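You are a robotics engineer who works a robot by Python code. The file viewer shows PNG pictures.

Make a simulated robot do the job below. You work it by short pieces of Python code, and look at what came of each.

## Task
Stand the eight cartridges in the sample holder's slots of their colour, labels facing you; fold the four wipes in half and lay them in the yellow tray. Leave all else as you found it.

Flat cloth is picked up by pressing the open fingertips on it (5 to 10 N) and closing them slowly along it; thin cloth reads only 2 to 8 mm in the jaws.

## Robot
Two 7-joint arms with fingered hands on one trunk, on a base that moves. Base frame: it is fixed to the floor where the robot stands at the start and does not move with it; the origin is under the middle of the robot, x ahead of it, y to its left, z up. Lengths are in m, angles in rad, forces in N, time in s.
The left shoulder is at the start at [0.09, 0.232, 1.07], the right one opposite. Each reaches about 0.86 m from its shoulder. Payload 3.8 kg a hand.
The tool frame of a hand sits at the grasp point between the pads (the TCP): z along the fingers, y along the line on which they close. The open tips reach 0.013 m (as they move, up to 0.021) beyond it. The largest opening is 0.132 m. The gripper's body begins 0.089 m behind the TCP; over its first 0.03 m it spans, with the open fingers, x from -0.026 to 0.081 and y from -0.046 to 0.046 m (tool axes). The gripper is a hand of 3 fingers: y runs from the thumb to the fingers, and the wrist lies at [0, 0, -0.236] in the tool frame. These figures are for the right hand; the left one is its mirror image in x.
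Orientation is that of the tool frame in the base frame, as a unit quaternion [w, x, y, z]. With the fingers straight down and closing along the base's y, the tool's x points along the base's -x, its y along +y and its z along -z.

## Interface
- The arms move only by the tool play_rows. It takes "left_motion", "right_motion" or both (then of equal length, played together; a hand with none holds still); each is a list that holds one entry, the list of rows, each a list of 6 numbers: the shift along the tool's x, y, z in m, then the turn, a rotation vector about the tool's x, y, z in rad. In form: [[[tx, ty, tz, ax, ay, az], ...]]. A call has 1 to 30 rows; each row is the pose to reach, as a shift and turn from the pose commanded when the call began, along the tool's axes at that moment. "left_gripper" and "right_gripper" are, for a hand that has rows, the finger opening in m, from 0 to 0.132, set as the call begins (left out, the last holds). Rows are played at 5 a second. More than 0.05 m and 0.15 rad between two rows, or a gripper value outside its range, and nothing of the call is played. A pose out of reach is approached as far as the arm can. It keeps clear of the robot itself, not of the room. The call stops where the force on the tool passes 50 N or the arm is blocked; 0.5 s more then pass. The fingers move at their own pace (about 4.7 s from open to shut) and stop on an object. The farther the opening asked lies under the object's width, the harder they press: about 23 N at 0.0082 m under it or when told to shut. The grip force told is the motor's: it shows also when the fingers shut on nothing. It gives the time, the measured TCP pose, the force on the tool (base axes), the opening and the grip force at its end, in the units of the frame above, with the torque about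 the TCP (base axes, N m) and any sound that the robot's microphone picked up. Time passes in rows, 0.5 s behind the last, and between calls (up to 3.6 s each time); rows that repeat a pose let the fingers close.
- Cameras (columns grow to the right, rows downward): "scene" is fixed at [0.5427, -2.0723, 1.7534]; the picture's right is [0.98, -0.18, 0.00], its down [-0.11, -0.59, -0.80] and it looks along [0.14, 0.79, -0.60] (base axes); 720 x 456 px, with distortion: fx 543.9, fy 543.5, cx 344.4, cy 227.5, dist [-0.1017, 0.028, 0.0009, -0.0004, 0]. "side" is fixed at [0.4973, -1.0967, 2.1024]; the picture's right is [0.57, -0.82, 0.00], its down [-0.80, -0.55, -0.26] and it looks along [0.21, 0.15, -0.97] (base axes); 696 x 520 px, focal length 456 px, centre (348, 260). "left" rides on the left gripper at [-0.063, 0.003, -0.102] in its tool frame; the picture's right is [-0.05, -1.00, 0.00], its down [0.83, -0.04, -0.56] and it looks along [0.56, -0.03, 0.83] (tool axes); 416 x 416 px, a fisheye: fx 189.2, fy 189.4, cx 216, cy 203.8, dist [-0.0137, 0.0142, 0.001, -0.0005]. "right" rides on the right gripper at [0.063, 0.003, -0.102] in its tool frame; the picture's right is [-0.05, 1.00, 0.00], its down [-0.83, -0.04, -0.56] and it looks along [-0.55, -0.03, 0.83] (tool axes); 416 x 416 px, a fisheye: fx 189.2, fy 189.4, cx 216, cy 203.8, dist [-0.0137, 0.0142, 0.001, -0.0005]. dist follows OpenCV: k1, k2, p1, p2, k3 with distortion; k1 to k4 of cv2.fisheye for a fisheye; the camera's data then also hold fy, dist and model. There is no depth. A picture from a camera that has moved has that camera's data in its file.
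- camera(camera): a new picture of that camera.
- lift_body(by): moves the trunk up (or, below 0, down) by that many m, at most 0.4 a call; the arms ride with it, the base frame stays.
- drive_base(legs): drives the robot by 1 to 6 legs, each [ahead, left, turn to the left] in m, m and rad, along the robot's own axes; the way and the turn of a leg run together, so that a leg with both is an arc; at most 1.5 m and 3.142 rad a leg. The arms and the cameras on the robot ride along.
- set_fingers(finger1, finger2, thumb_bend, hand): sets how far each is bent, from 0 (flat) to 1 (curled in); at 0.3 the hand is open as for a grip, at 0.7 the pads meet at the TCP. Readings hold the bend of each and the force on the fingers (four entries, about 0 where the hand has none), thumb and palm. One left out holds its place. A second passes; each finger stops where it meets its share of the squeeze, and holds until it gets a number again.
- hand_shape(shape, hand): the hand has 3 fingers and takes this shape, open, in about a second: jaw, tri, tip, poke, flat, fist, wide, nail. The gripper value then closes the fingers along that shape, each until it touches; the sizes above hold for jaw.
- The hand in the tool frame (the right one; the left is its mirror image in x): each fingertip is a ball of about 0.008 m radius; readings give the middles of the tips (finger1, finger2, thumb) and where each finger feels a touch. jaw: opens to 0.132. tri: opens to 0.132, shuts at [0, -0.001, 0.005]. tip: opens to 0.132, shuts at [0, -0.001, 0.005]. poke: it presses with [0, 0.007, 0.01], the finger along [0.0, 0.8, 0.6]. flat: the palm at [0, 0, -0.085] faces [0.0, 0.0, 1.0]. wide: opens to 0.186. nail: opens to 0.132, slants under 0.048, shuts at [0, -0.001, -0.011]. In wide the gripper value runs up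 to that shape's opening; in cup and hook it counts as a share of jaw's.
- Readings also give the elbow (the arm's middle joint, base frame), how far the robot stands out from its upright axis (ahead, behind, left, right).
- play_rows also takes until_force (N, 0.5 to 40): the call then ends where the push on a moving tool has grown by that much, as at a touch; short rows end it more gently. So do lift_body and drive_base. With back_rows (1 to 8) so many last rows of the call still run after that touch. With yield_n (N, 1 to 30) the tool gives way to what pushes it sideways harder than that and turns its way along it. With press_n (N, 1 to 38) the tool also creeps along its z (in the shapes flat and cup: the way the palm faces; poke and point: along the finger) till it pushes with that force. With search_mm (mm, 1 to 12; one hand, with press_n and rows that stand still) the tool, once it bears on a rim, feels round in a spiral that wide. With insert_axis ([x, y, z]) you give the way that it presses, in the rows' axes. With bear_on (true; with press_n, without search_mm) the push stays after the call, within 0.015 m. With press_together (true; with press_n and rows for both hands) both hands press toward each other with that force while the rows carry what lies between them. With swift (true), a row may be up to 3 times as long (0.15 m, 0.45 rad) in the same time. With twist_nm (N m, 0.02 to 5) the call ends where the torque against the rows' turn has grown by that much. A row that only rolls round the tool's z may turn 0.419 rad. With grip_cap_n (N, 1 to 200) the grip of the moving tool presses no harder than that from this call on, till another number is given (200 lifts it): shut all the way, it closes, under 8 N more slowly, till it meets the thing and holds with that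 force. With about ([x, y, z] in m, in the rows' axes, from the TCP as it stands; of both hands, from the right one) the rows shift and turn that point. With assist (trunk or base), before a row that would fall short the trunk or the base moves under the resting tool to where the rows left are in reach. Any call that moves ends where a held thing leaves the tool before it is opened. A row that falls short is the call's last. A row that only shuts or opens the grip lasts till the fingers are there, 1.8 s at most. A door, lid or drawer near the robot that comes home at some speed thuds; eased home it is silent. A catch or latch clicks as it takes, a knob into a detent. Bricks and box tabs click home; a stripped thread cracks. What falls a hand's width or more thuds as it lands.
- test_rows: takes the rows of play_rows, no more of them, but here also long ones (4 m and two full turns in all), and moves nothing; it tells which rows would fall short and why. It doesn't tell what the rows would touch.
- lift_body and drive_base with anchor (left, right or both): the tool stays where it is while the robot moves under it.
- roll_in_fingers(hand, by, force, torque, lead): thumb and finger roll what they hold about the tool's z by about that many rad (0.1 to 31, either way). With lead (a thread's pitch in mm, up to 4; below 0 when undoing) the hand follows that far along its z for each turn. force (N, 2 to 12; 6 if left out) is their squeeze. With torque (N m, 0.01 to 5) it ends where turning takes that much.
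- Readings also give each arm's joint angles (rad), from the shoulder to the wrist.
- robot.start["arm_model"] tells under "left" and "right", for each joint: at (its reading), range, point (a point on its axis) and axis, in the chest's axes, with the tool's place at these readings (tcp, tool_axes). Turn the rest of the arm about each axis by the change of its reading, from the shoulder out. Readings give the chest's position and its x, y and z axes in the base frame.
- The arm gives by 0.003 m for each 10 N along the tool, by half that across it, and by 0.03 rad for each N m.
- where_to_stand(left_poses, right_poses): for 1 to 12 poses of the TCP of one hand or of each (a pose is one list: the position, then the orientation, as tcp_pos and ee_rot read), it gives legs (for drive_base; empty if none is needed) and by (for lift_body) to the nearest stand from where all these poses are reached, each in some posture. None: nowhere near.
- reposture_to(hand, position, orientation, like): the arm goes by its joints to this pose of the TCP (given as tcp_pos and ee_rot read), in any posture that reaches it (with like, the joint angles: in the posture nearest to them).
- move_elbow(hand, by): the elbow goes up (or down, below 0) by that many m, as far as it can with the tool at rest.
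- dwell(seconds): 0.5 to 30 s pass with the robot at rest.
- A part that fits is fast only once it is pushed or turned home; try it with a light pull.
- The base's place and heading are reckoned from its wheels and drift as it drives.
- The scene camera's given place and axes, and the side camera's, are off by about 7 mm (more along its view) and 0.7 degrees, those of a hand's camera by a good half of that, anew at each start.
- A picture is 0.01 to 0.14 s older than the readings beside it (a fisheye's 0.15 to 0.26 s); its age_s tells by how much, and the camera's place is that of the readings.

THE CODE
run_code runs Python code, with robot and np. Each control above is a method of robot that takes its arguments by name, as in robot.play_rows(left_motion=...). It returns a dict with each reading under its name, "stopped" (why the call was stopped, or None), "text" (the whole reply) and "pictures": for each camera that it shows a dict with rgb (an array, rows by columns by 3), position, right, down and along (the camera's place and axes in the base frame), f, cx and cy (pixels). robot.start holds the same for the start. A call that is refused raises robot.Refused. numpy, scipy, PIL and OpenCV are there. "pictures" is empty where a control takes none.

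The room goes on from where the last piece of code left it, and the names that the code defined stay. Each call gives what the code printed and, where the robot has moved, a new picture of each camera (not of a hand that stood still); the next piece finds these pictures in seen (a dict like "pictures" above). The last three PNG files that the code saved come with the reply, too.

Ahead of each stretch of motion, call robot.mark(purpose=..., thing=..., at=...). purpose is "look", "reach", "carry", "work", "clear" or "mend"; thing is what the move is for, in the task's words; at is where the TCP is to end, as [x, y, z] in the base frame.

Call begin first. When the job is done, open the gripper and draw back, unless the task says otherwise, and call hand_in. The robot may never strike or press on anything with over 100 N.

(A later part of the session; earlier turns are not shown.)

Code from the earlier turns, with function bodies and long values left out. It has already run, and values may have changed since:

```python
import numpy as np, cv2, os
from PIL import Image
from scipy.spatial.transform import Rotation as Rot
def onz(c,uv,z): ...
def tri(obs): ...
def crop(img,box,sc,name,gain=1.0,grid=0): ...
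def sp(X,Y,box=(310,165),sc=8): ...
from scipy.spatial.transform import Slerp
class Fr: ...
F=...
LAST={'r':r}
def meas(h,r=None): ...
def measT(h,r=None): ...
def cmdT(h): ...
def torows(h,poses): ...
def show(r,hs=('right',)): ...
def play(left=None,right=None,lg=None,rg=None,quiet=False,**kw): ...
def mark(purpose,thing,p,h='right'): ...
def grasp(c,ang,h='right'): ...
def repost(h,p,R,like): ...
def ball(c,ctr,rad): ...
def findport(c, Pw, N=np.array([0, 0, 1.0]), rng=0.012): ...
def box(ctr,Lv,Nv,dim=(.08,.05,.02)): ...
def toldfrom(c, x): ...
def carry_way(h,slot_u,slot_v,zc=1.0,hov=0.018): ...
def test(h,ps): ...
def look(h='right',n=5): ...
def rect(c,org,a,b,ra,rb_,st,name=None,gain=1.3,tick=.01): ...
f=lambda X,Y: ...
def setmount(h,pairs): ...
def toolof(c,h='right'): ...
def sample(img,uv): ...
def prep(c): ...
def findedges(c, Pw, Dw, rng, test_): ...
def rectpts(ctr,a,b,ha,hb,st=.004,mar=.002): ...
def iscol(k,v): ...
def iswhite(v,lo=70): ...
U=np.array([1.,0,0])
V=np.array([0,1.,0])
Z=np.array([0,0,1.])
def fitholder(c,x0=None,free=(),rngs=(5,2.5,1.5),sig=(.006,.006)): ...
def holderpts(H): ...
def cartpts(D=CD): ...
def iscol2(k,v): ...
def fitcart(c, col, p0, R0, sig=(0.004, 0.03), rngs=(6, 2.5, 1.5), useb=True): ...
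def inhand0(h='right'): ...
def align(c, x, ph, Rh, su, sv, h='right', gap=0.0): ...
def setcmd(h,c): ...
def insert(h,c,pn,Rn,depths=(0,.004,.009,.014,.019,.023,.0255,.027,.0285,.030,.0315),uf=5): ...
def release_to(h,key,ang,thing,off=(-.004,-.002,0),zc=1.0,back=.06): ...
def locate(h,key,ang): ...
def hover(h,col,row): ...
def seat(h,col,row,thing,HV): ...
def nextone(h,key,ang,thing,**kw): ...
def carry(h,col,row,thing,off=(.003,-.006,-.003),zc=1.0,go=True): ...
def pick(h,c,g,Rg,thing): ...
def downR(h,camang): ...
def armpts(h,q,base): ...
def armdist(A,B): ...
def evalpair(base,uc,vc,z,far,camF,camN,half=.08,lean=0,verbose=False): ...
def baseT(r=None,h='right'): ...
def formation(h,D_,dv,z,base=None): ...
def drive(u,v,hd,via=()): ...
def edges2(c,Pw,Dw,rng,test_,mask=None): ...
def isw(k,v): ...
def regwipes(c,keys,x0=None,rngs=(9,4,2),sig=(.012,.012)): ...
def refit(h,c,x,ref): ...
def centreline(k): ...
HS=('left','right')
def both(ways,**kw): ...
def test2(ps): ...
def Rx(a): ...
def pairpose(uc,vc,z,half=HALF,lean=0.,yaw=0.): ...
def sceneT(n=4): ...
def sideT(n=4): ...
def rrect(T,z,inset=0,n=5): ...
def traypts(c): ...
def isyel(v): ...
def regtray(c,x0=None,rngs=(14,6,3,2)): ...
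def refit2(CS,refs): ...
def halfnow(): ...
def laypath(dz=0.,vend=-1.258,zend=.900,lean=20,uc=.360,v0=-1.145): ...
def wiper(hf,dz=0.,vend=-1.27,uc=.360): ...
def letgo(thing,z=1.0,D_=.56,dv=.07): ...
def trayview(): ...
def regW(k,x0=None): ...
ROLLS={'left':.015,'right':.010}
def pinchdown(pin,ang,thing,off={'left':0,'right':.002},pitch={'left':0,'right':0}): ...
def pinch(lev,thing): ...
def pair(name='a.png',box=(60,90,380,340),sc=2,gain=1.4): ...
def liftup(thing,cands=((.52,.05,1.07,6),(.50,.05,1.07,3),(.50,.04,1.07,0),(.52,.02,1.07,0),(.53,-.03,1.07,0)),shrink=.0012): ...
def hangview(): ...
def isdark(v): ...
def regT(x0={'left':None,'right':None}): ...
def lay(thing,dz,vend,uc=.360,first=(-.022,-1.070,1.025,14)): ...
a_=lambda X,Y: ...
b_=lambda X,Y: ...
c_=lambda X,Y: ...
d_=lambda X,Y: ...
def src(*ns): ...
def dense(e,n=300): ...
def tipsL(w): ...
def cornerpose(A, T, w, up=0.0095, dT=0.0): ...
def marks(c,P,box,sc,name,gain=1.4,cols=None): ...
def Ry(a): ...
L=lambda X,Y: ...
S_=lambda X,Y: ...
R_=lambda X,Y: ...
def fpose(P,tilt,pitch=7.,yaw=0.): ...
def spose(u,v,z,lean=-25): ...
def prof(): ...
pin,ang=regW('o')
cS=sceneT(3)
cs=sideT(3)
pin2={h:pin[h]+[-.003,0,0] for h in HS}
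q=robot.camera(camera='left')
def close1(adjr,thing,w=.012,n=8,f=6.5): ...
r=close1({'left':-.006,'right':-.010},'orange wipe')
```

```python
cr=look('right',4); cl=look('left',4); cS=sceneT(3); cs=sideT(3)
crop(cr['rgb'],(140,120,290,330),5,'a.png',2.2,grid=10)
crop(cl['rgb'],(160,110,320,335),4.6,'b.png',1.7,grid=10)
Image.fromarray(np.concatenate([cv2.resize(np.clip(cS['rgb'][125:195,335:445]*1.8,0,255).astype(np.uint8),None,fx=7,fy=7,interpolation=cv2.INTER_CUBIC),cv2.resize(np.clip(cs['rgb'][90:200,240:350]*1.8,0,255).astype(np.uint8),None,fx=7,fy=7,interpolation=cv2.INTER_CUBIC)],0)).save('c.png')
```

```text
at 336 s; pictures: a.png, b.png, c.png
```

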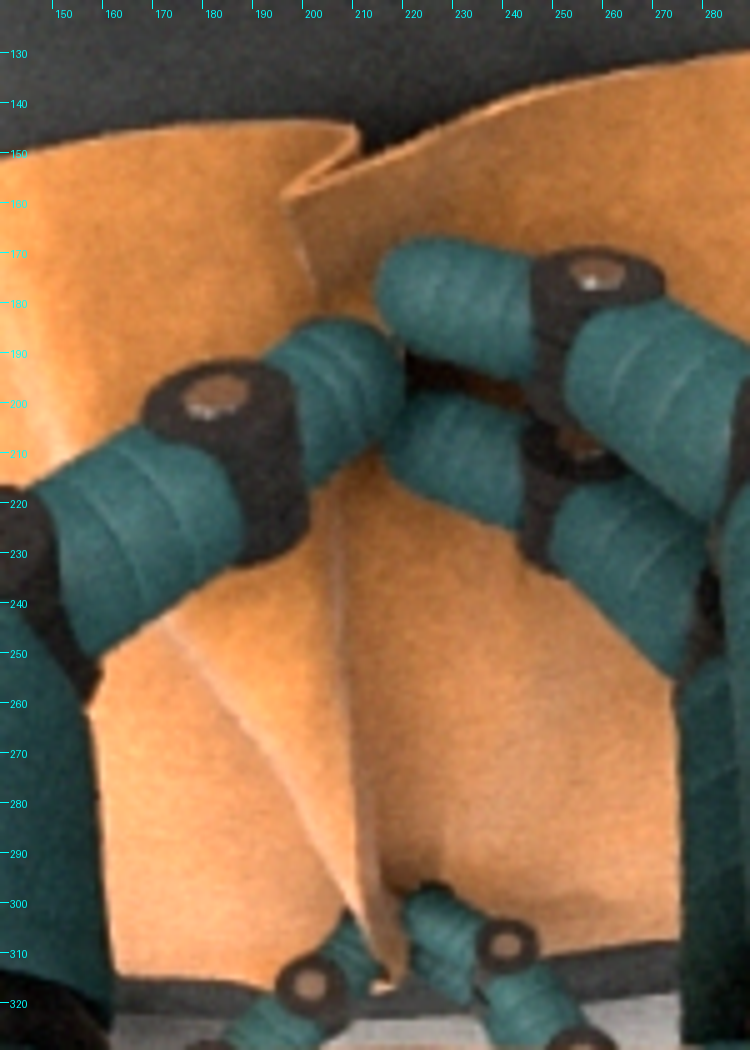

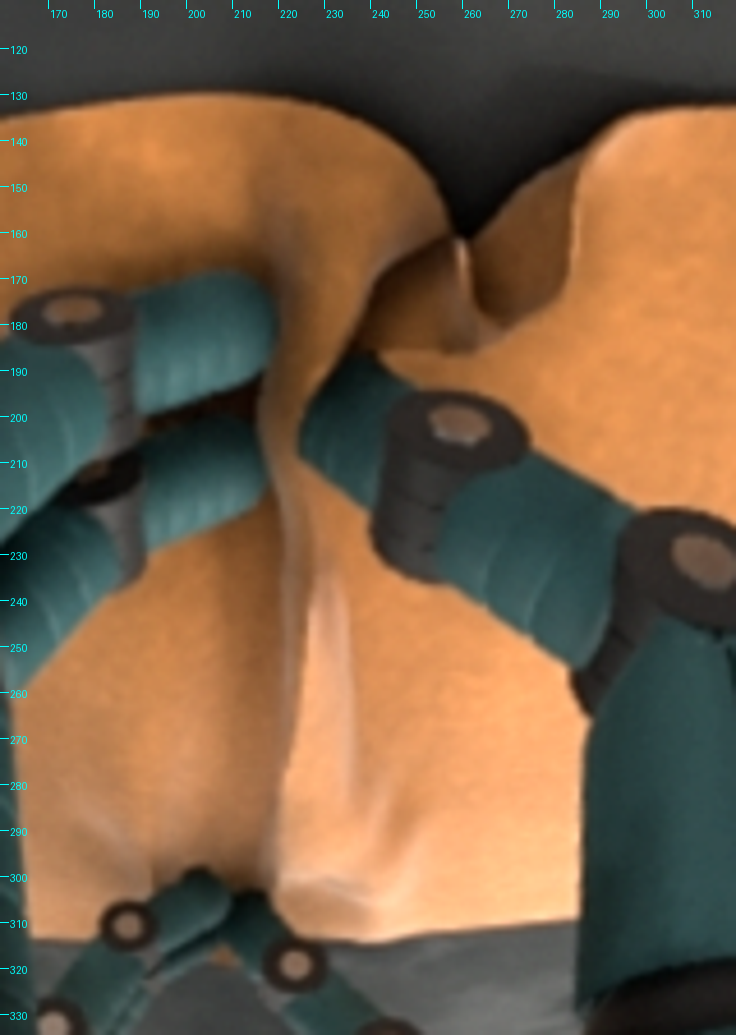

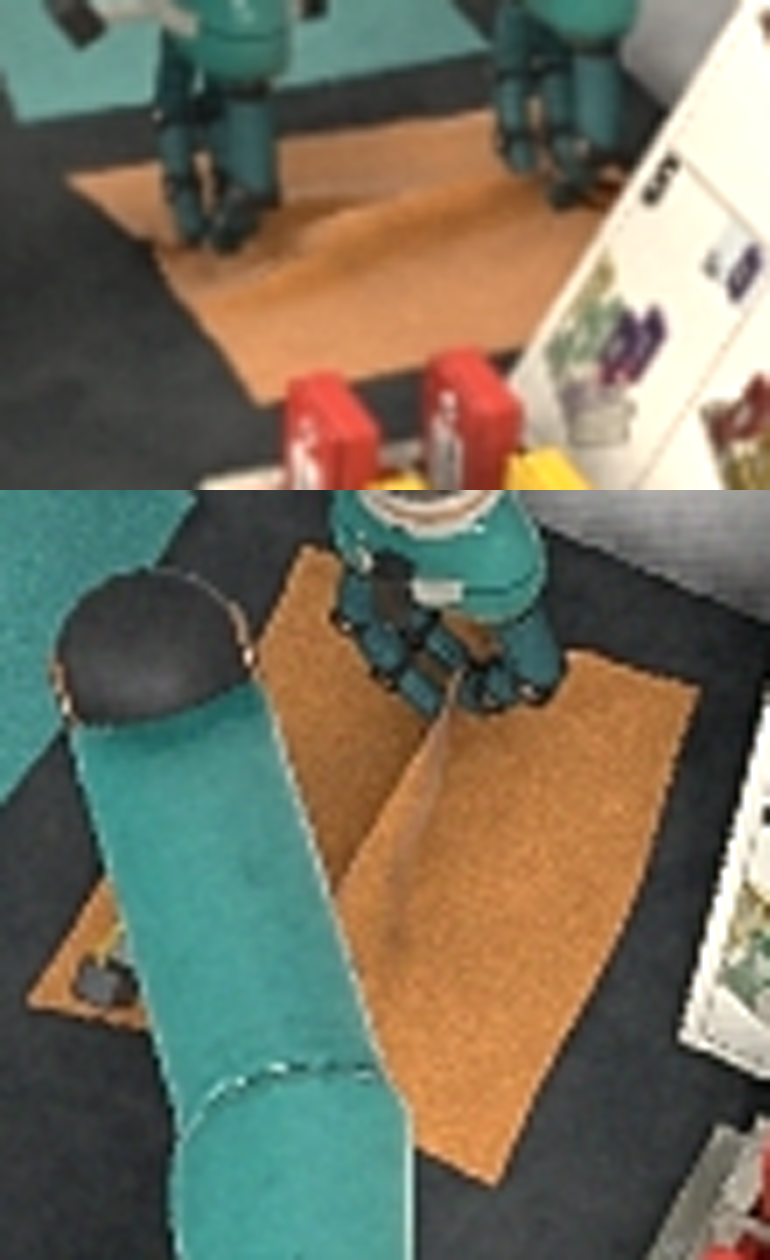

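```python
rect(cr,[0,0,.849],-V,-U,(.28,.60),(-.50,-.28),.0004,'a.png',2.0,.02)
rect(cl,[0,0,.849],-V,-U,(.28,.60),(-.60,-.38),.0004,'b.png',1.5,.02)
print('near corners',onz(cr,[[60,170],[338,121]],.849),'far corners',onz(cl,[[85,149],[352,131]],.849))
R_=lambda X,Y: sp(X,Y,(140,120),5)
print('apex',tri([(cr,R_(283,196)),(cS,sp(150,245,(335,125),7))]),'crease',onz(cr,[R_(358,128)],.85))
```

```text
near corners [[ 0.3198 -0.5558  0.849 ]
 [ 0.3085 -0.3445  0.849 ]] far corners [[ 0.5589 -0.3406  0.849 ]
 [ 0.5748 -0.5373  0.849 ]]
apex (array([ 0.322 , -0.4379,  0.8619]), [array([ 0.3, -7.4]), array([ 1.2, -0.5])]) crease [[ 0.3227 -0.4302  0.85  ]]
at 336 s; pictures: a.png, b.png
```

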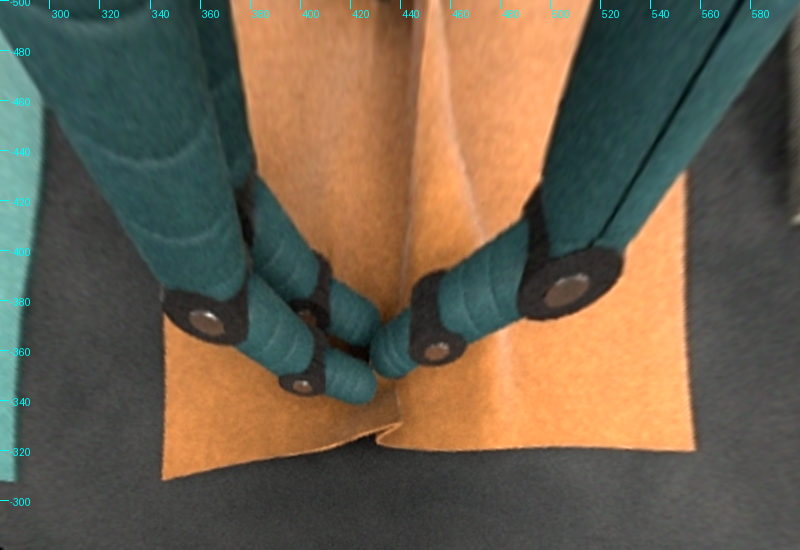

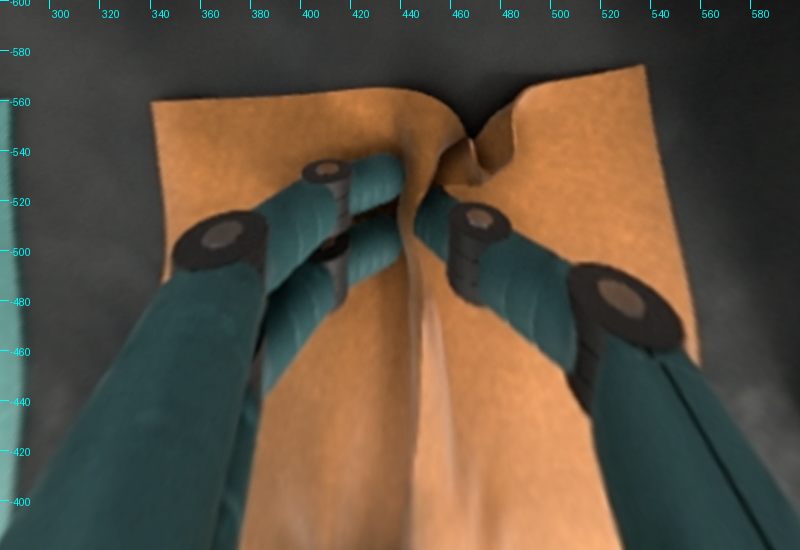

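```python
p,R=cmdT('right'); mark('mend','orange wipe',p,'right')
n=10; rows=[]
ax=[float(v) for v in R.T@(-Z)]
for i in range(1,n+1):
    yf=min(.0063+max(0,(i*.2-.3))*.014,.033)   # finger's place in the tool as it opens
    a=-.17*min(1,i/2.); Rn=Rx(a)@R
    tip=p+R@[0,yf,.004]+[0,.004*i/n,0]
    rows.append((tip-Rn@[0,yf,.004],Rn))
r=play(right=rows,rg=.05,press_n=5,insert_axis=ax)
cr=look('right',2); crop(cr['rgb'],(40,100,380,330),3,'a.png',2.0,grid=10)
rect(cr,[0,0,.849],-V,-U,(.28,.60),(-.50,-.28),.0004,'b.png',2.0,.02)
```

```text
t 338.9 stopped None
right tcp [ 0.3552 -0.426   0.8688] err [0. 0. 0.] [0. 0. 0.] F [ 2.7 -1.7  4.7] M [ 0.1   0.02 -0.1 ] gap 0.0546 grip 0.0
   q [2.429, 0.065, -1.689, 0.827, -1.196, 1.531, 2.368] elbow [ 0.12 -0.57  1.13] ff [0.0, 0.1, 0.0, 0.0, 0.1, 0.0] tips [[0.0116, 0.0385, 0.0062], [-0.0119, 0.0391, 0.006], [-0.0003, -0.0337, 0.0038]]
   ["right joints allow a turn about the tool's z of: [0.698, -5.411]"]
at 339 s; pictures: scene, right, side, a.png, b.png
```

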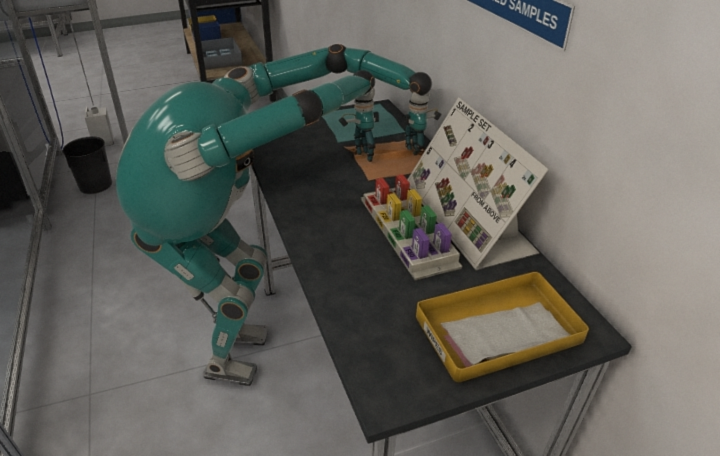

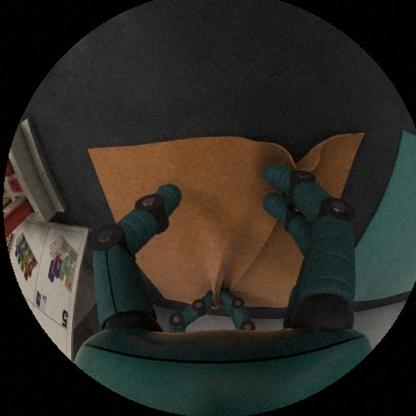

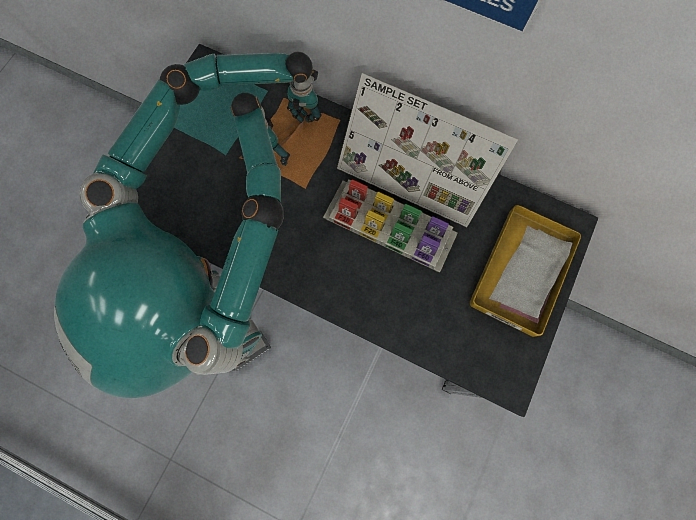

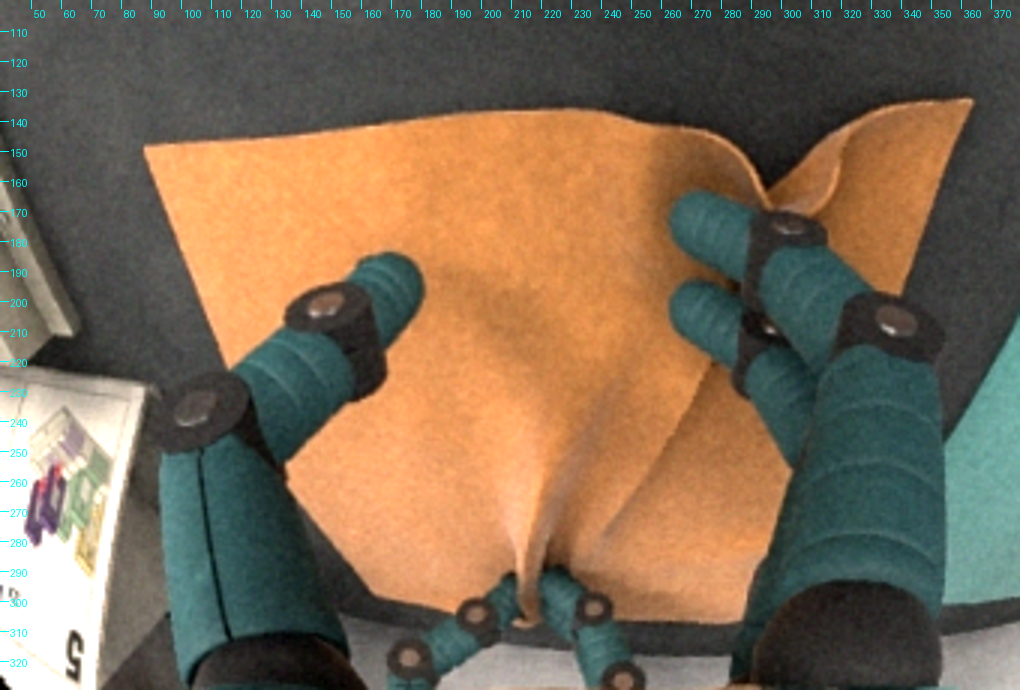

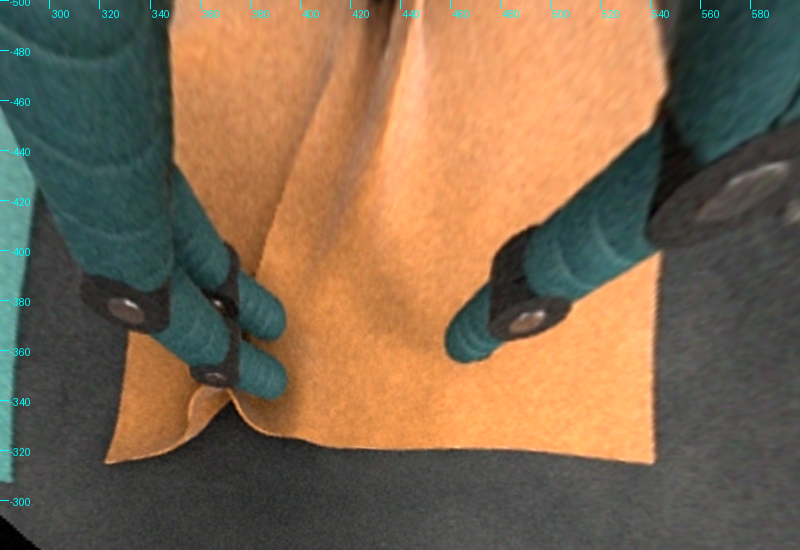

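```python
p,R=cmdT('right'); tip=p+R@[0,.0388,.006]; print(tip)
Rg=Rx(.009)@downR('right',180+ang)
sl=Slerp([0,1],Rot.from_matrix([R,Rg])); rows=[]
for s,yf in ((.2,.0375),(.5,.035),(.8,.032),(1,.030),(1,.029),(1,.029),(1,.029),(1,.029)):
    Rn=sl(s).as_matrix(); rows.append((tip-Rn@[0,yf,.005]+[0,0,-.001*s],Rn))
r=play(right=rows,rg=.043,press_n=7,insert_axis=[float(v) for v in R.T@(-Z)])
print((F['right'].R.T@r['right_ft_torque'])[0]/r['right_wrist_force'][2])
cr=look('right',2); crop(cr['rgb'],(40,100,380,330),3,'a.png',2.0,grid=10)
rect(cr,[0,0,.849],-V,-U,(.28,.60),(-.50,-.28),.0004,'b.png',2.0,.02)
```

```text
[ 0.3573 -0.3888  0.8564]
t 341.1 stopped None
right tcp [ 0.3545 -0.4181  0.8606] err [0. 0. 0.] [0. 0. 0.] F [ 0.2 -4.8  8.5] M [ 0.16 -0.   -0.01] gap 0.0422 grip 0.0
   q [2.372, 0.161, -1.628, 0.927, -1.161, 1.424, 2.361] elbow [ 0.12 -0.6   1.13] ff [0.0, 0.0, 0.0, 0.1, 0.0, 0.0] tips [[0.0124, 0.0273, 0.0049], [-0.012, 0.0287, 0.0051], [0.0001, -0.0298, 0.004]]
   ["right joints allow a turn about the tool's z of: [0.698, -5.411]"]
0.018967910785549214
at 341 s; pictures: scene, right, side, a.png, b.png
```

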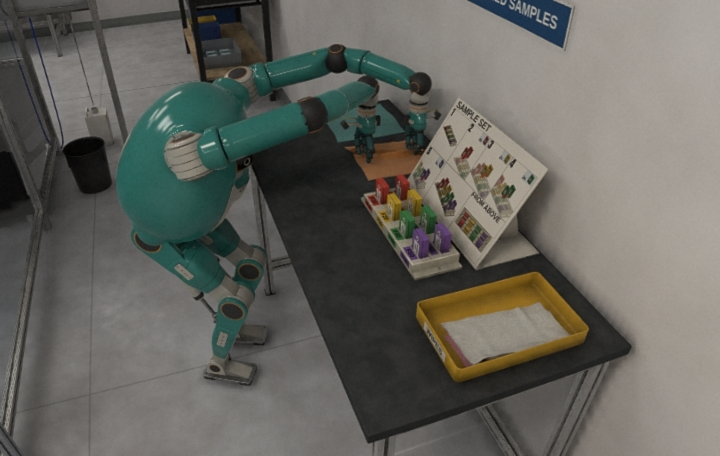

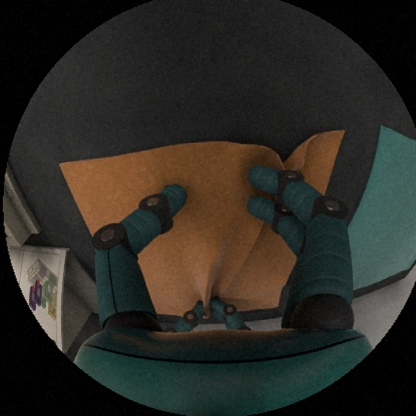

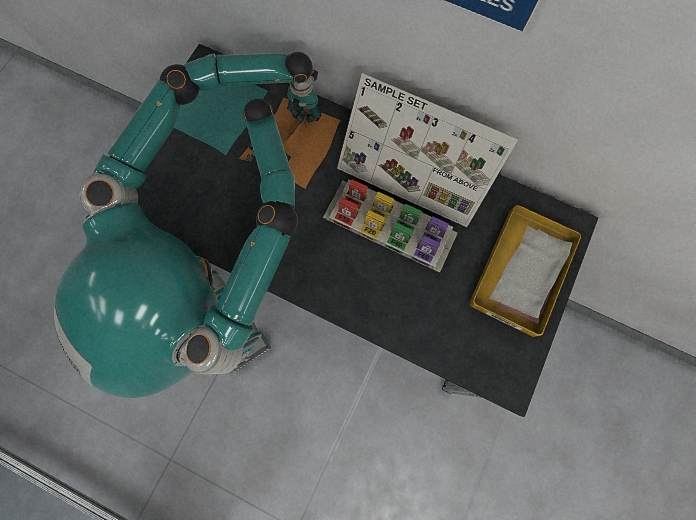

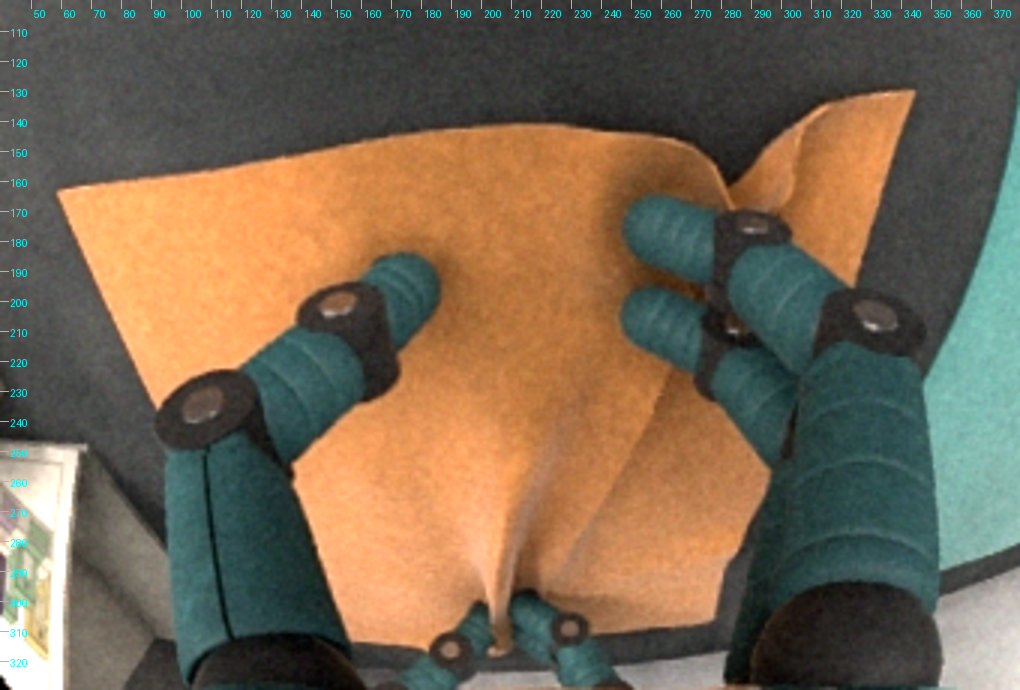

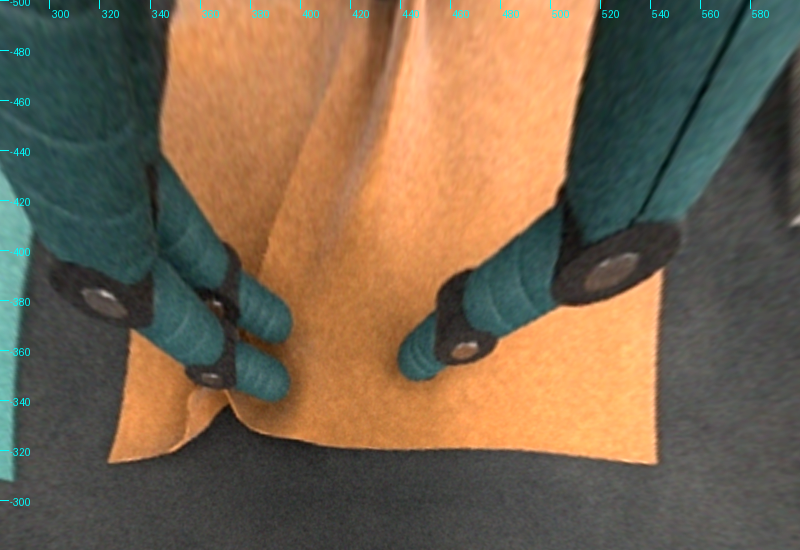

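```python
def lever(h,r=None,off={'left':.04,'right':-.03}):
    r=r or LAST['r']; f=F[h].R.T@r[h+'_wrist_force']; m=F[h].R.T@r[h+'_ft_torque']
    return round(float((m[0]-off[h]-.013*f[1])/max(f[2],1)),4)
p,R=cmdT('right'); print('roll',R[2,1],lever('right'))
r=play(right=[(p+[0,-.0005,0],Rx(.006)@R)]+[(p+[0,-.0008,0],Rx(.011)@R)]*3,press_n=7)
print('roll',measT('right')[1][2,1],lever('right'))
```

```text
roll 0.00799093720535169 0.0298
t 342.4 stopped None
right tcp [ 0.3546 -0.4179  0.8611] err [0. 0. 0.] [0. 0. 0.] F [-0.8 -3.1  8.2] M [-0.02  0.   -0.01] gap 0.0431 grip 0.1
   q [2.37, 0.168, -1.625, 0.932, -1.159, 1.421, 2.358] elbow [ 0.12 -0.6   1.13] ff [0.0, 0.0, 0.0, 0.0, 2.9, 0.0] tips [[0.0112, 0.031, 0.0066], [-0.0123, 0.0305, 0.0062], [0.0001, -0.0298, 0.004]]
   ["right joints allow a turn about the tool's z of: [0.698, -5.411]"]
roll 0.01797506162621228 0.0062
at 342 s; pictures: scene, side
```

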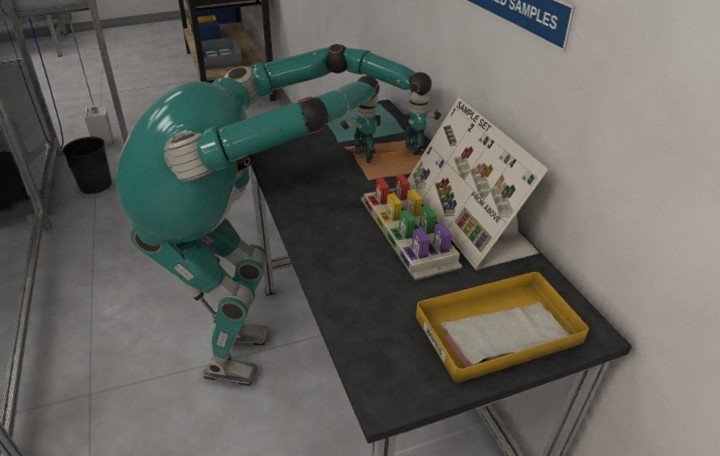

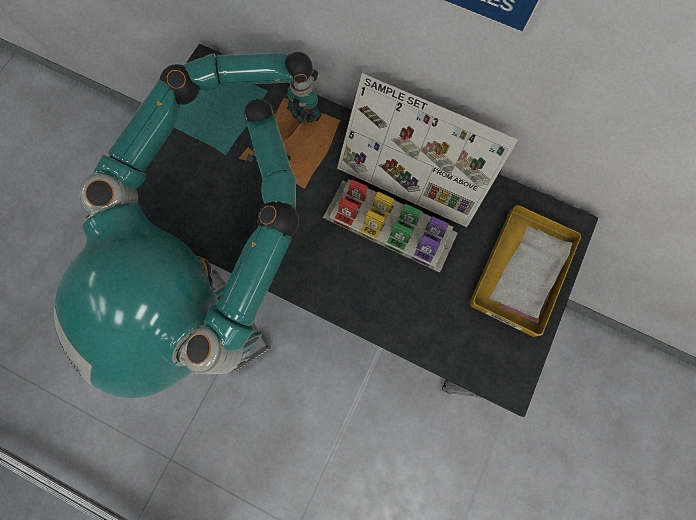

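```python
p,R=cmdT('right'); mark('work','orange wipe',p,'right')
r=play(right=[(p+[0,-.0008*i,0],Rx(.004)@R) for i in (1,2,3,4)],rg=.027,press_n=7)
print('roll',measT('right')[1][2,1],lever('right'))
cr=look('right',1); crop(cr['rgb'],(40,100,380,330),3,'a.png',2.0,grid=10)
```

```text
t 343.7 stopped None
right tcp [ 0.3541 -0.4196  0.8584] err [0. 0. 0.] [0. 0. 0.] F [0.4 0.4 0.1] M [-0.04  0.05  0.  ] gap 0.018 grip 5.3
   q [2.363, 0.176, -1.623, 0.944, -1.157, 1.414, 2.358] elbow [ 0.12 -0.61  1.13] ff [0.1, 0.0, 0.0, 0.1, 0.0, 0.1] tips [[0.0115, 0.0111, 0.0014], [-0.0122, 0.0104, 0.002], [0.0005, -0.0074, -0.0011]]
   ["right joints allow a turn about the tool's z of: [0.698, -5.411]"]
roll 0.024252892175383674 -0.0186
at 344 s; pictures: scene, right, side, a.png
```

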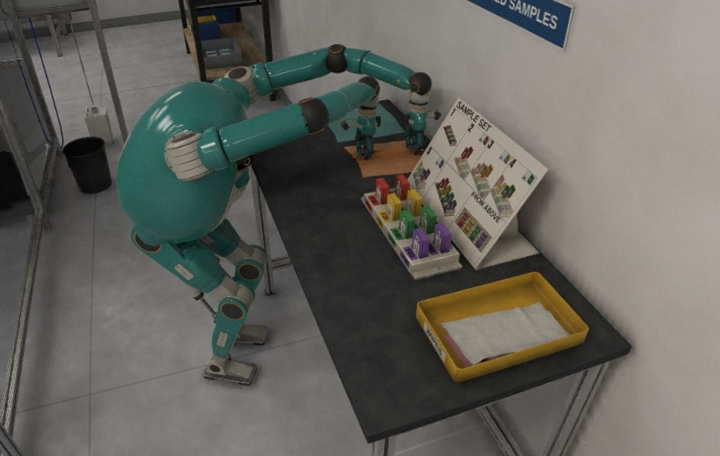

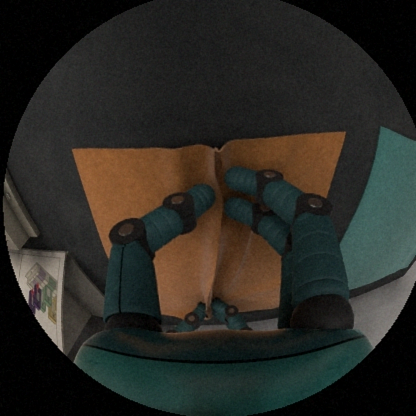

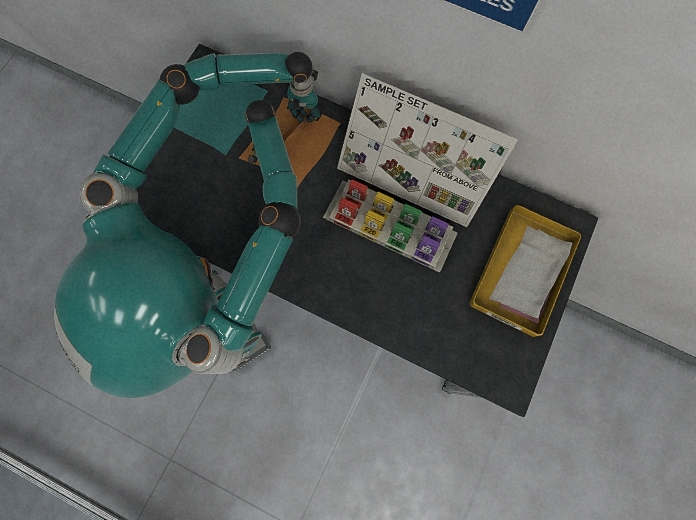

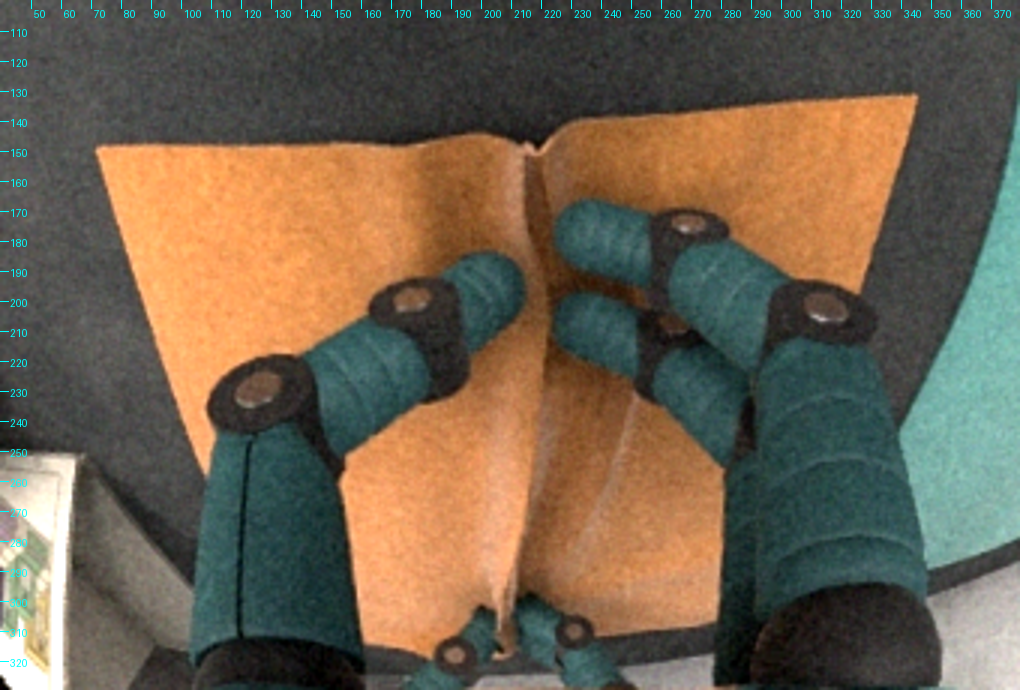

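```python
def close2(n=7,f=3):
    r=play(**{h:[cmdT(h)]*n for h in HS},press_n=f,lg=0,rg=0); return r
r=close2()
cs_=pair()
rect(cs_[1],[0,0,.849],-V,-U,(.28,.60),(-.50,-.28),.0004,'b.png',2.0,.02)
```

```text
t 346.5 stopped None
left tcp [ 0.5238 -0.4396  0.8631] err [0. 0. 0.] [0. 0. 0.] F [-0.7 -0.   3.3] M [ 0.05 -0.13  0.  ] gap 0.0073 grip 23.2
   q [2.187, 0.934, -1.695, 1.004, -1.23, 1.463, -0.649] elbow [ 0.33 -0.21  1.12] ff [0.0, 0.1, 0.1, 0.0, 0.1, 0.0] tips [[-0.0119, 0.0078, 0.0025], [0.0116, 0.0089, 0.0026], [0.0, -0.0064, 0.0011]]
right tcp [ 0.3549 -0.4193  0.8591] err [0. 0. 0.] [0. 0. 0.] F [1.1 0.4 2.5] M [ 0.02 -0.04  0.  ] gap 0.0075 grip 23.2
   q [2.363, 0.176, -1.623, 0.941, -1.157, 1.415, 2.356] elbow [ 0.12 -0.61  1.13] ff [0.0, 0.0, 0.0, 0.1, 0.0, 0.0] tips [[0.0112, 0.0076, 0.0037], [-0.0119, 0.0073, 0.0037], [-0.0003, -0.0064, 0.0008]]
   ["left joints allow a turn about the tool's z of: [2.269, -3.84]", "right joints allow a turn about the tool's z of: [0.698, -5.411]"]
at 347 s; pictures: scene, right, side, a.png, b.png
```

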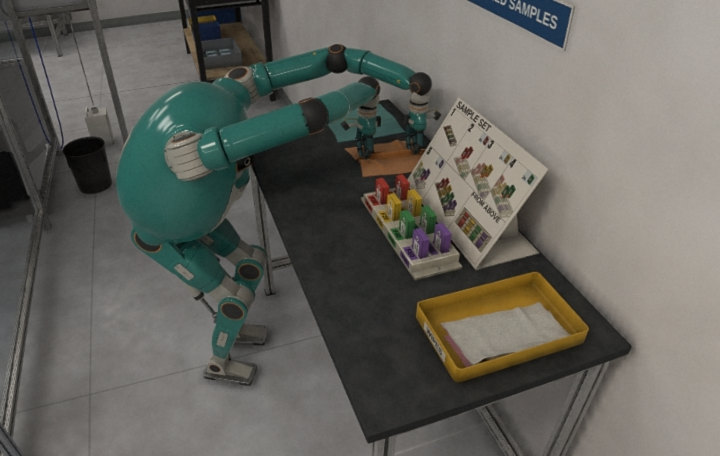

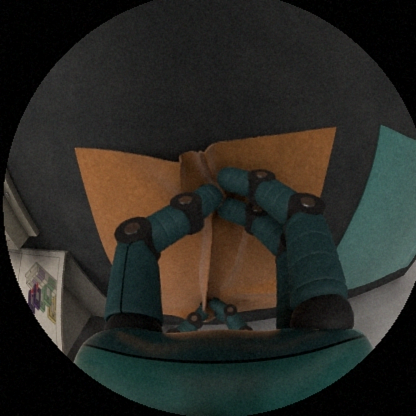

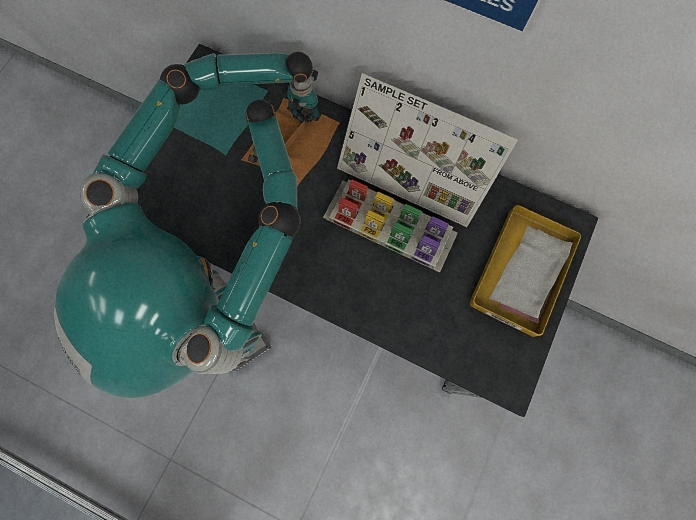

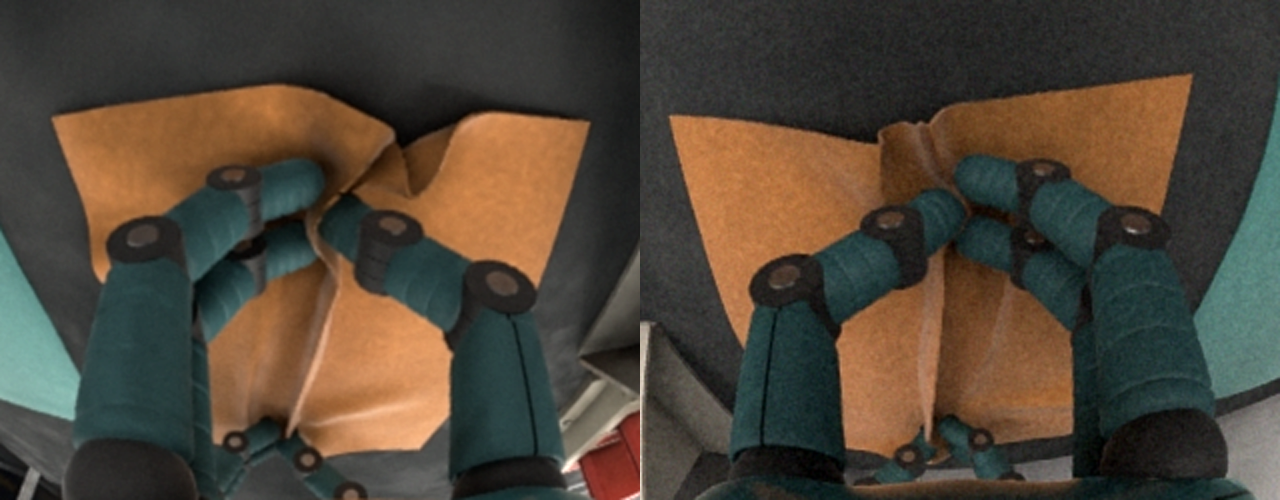

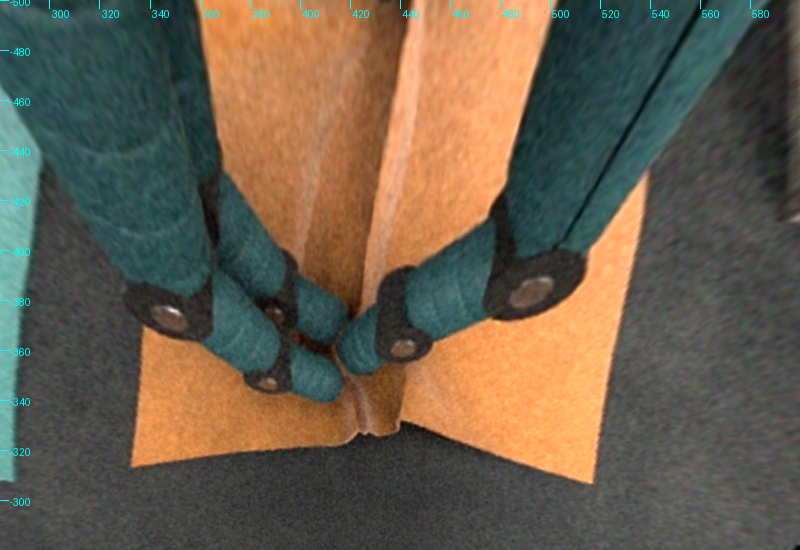

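```python
r=liftup('orange wipe')
hangview();
```

```text
carry pose 0.52 0.05 1.07 6
t 350.7 stopped None
left tcp [ 0.4251 -0.263   1.073 ] err [ 0.0003  0.0003 -0.001 ] [-0.004  0.008 -0.003] F [-3.2 -0.6 -0.2] M [ 0.08 -0.04 -0.01] gap 0.007 grip 23.0
   q [2.595, 1.461, -1.635, 1.508, -1.171, 1.962, -0.445] elbow [ 0.27 -0.05  1.21] ff [0.0, 0.0, 0.0, 0.0, 0.0, 0.0] tips [[-0.0119, 0.0078, 0.0025], [0.0116, 0.0089, 0.0026], [0.0002, -0.0048, 0.0015]]
right tcp [ 0.2568 -0.2722  1.0685] err [-0.0007  0.0005 -0.0015] [-0.002 -0.    -0.001] F [ 3.2 -0.1  0. ] M [0.04 0.04 0.01] gap 0.0073 grip 23.0
   q [2.766, 0.049, -1.356, 0.815, -0.93, 1.681, 2.478] elbow [ 0.07 -0.52  1.23] ff [0.0, 0.0, 0.1, 0.0, 0.1, 0.0] tips [[0.0123, 0.0068, 0.0027], [-0.0119, 0.0073, 0.0037], [-0.0003, -0.0064, 0.0008]]
   ["left joints allow a turn about the tool's z of: [2.443, -3.491]", "right joints allow a turn about the tool's z of: [0.698, -5.585]"]
at 353 s; pictures: scene, right, left, side, b.png, a.png
```

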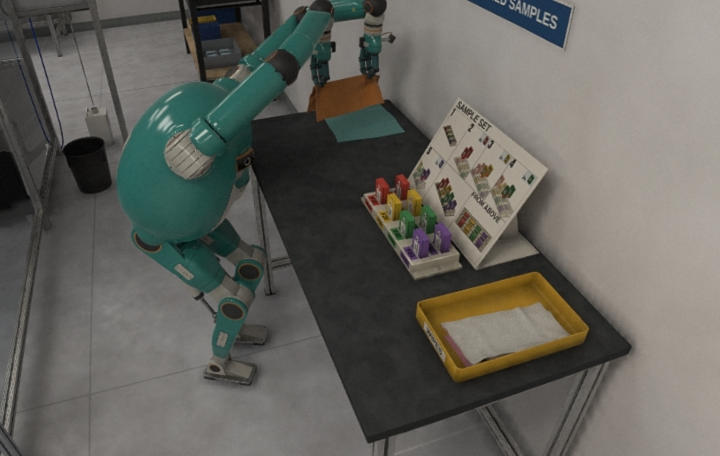

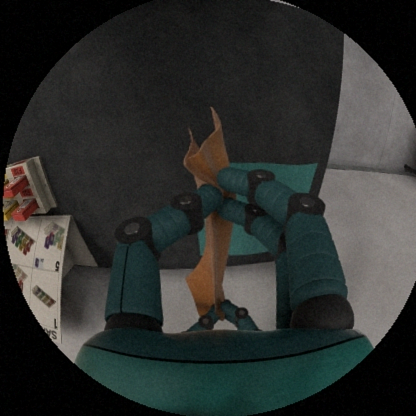

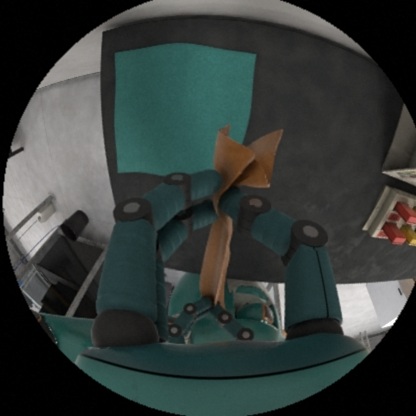

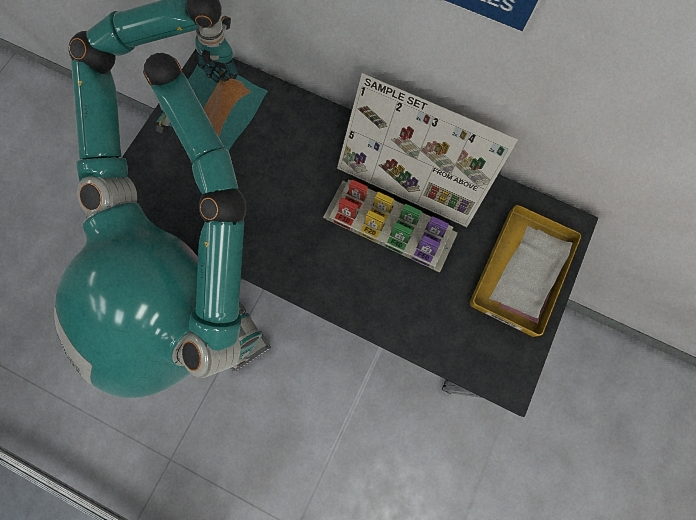

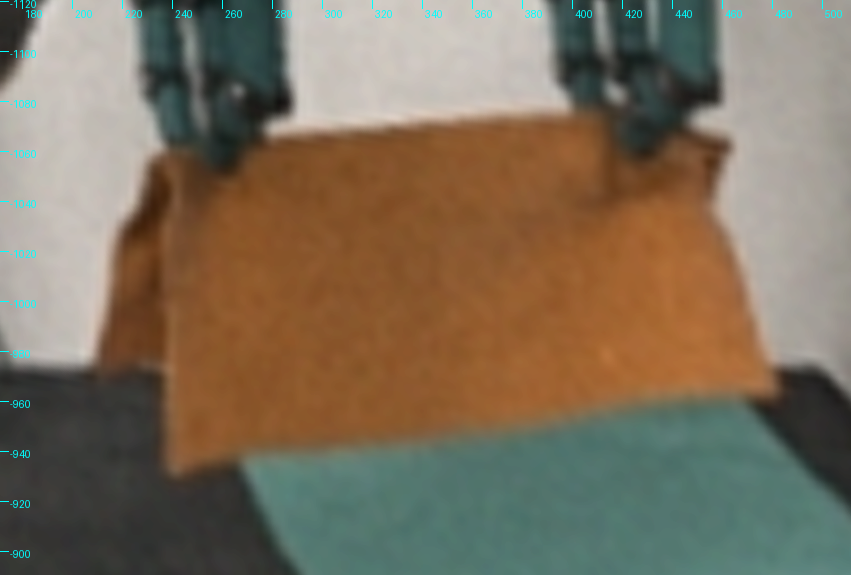

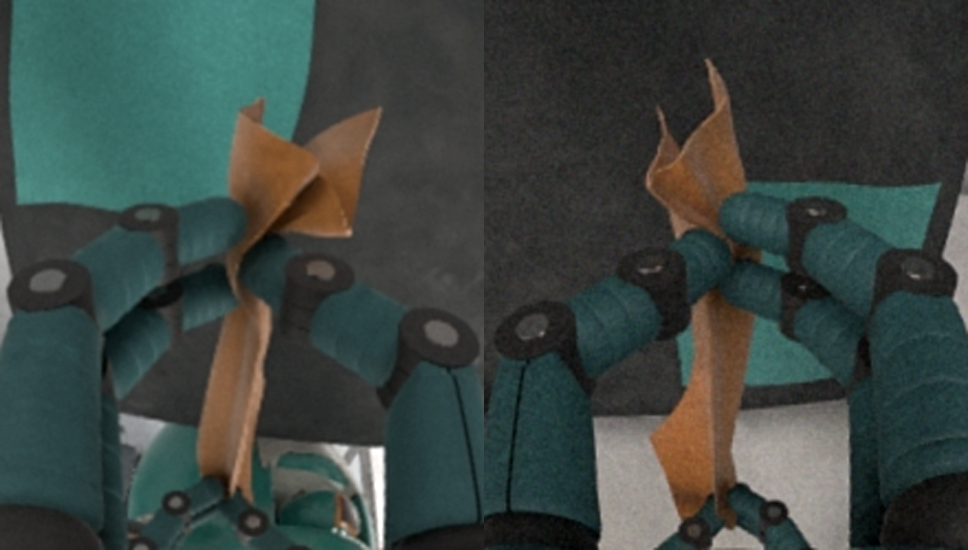

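```python
cS=sceneT(1); cr=look('right',1); cl=look('left',1)
crop(cS['rgb'],(295,60,400,135),9,'a.png',1.8,grid=10)
crop(cr['rgb'],(160,95,260,205),8,'b.png',2.2,grid=10)
crop(cl['rgb'],(195,110,300,215),8,'c.png',1.8,grid=10)
```

```text
at 353 s; pictures: a.png, b.png, c.png
```

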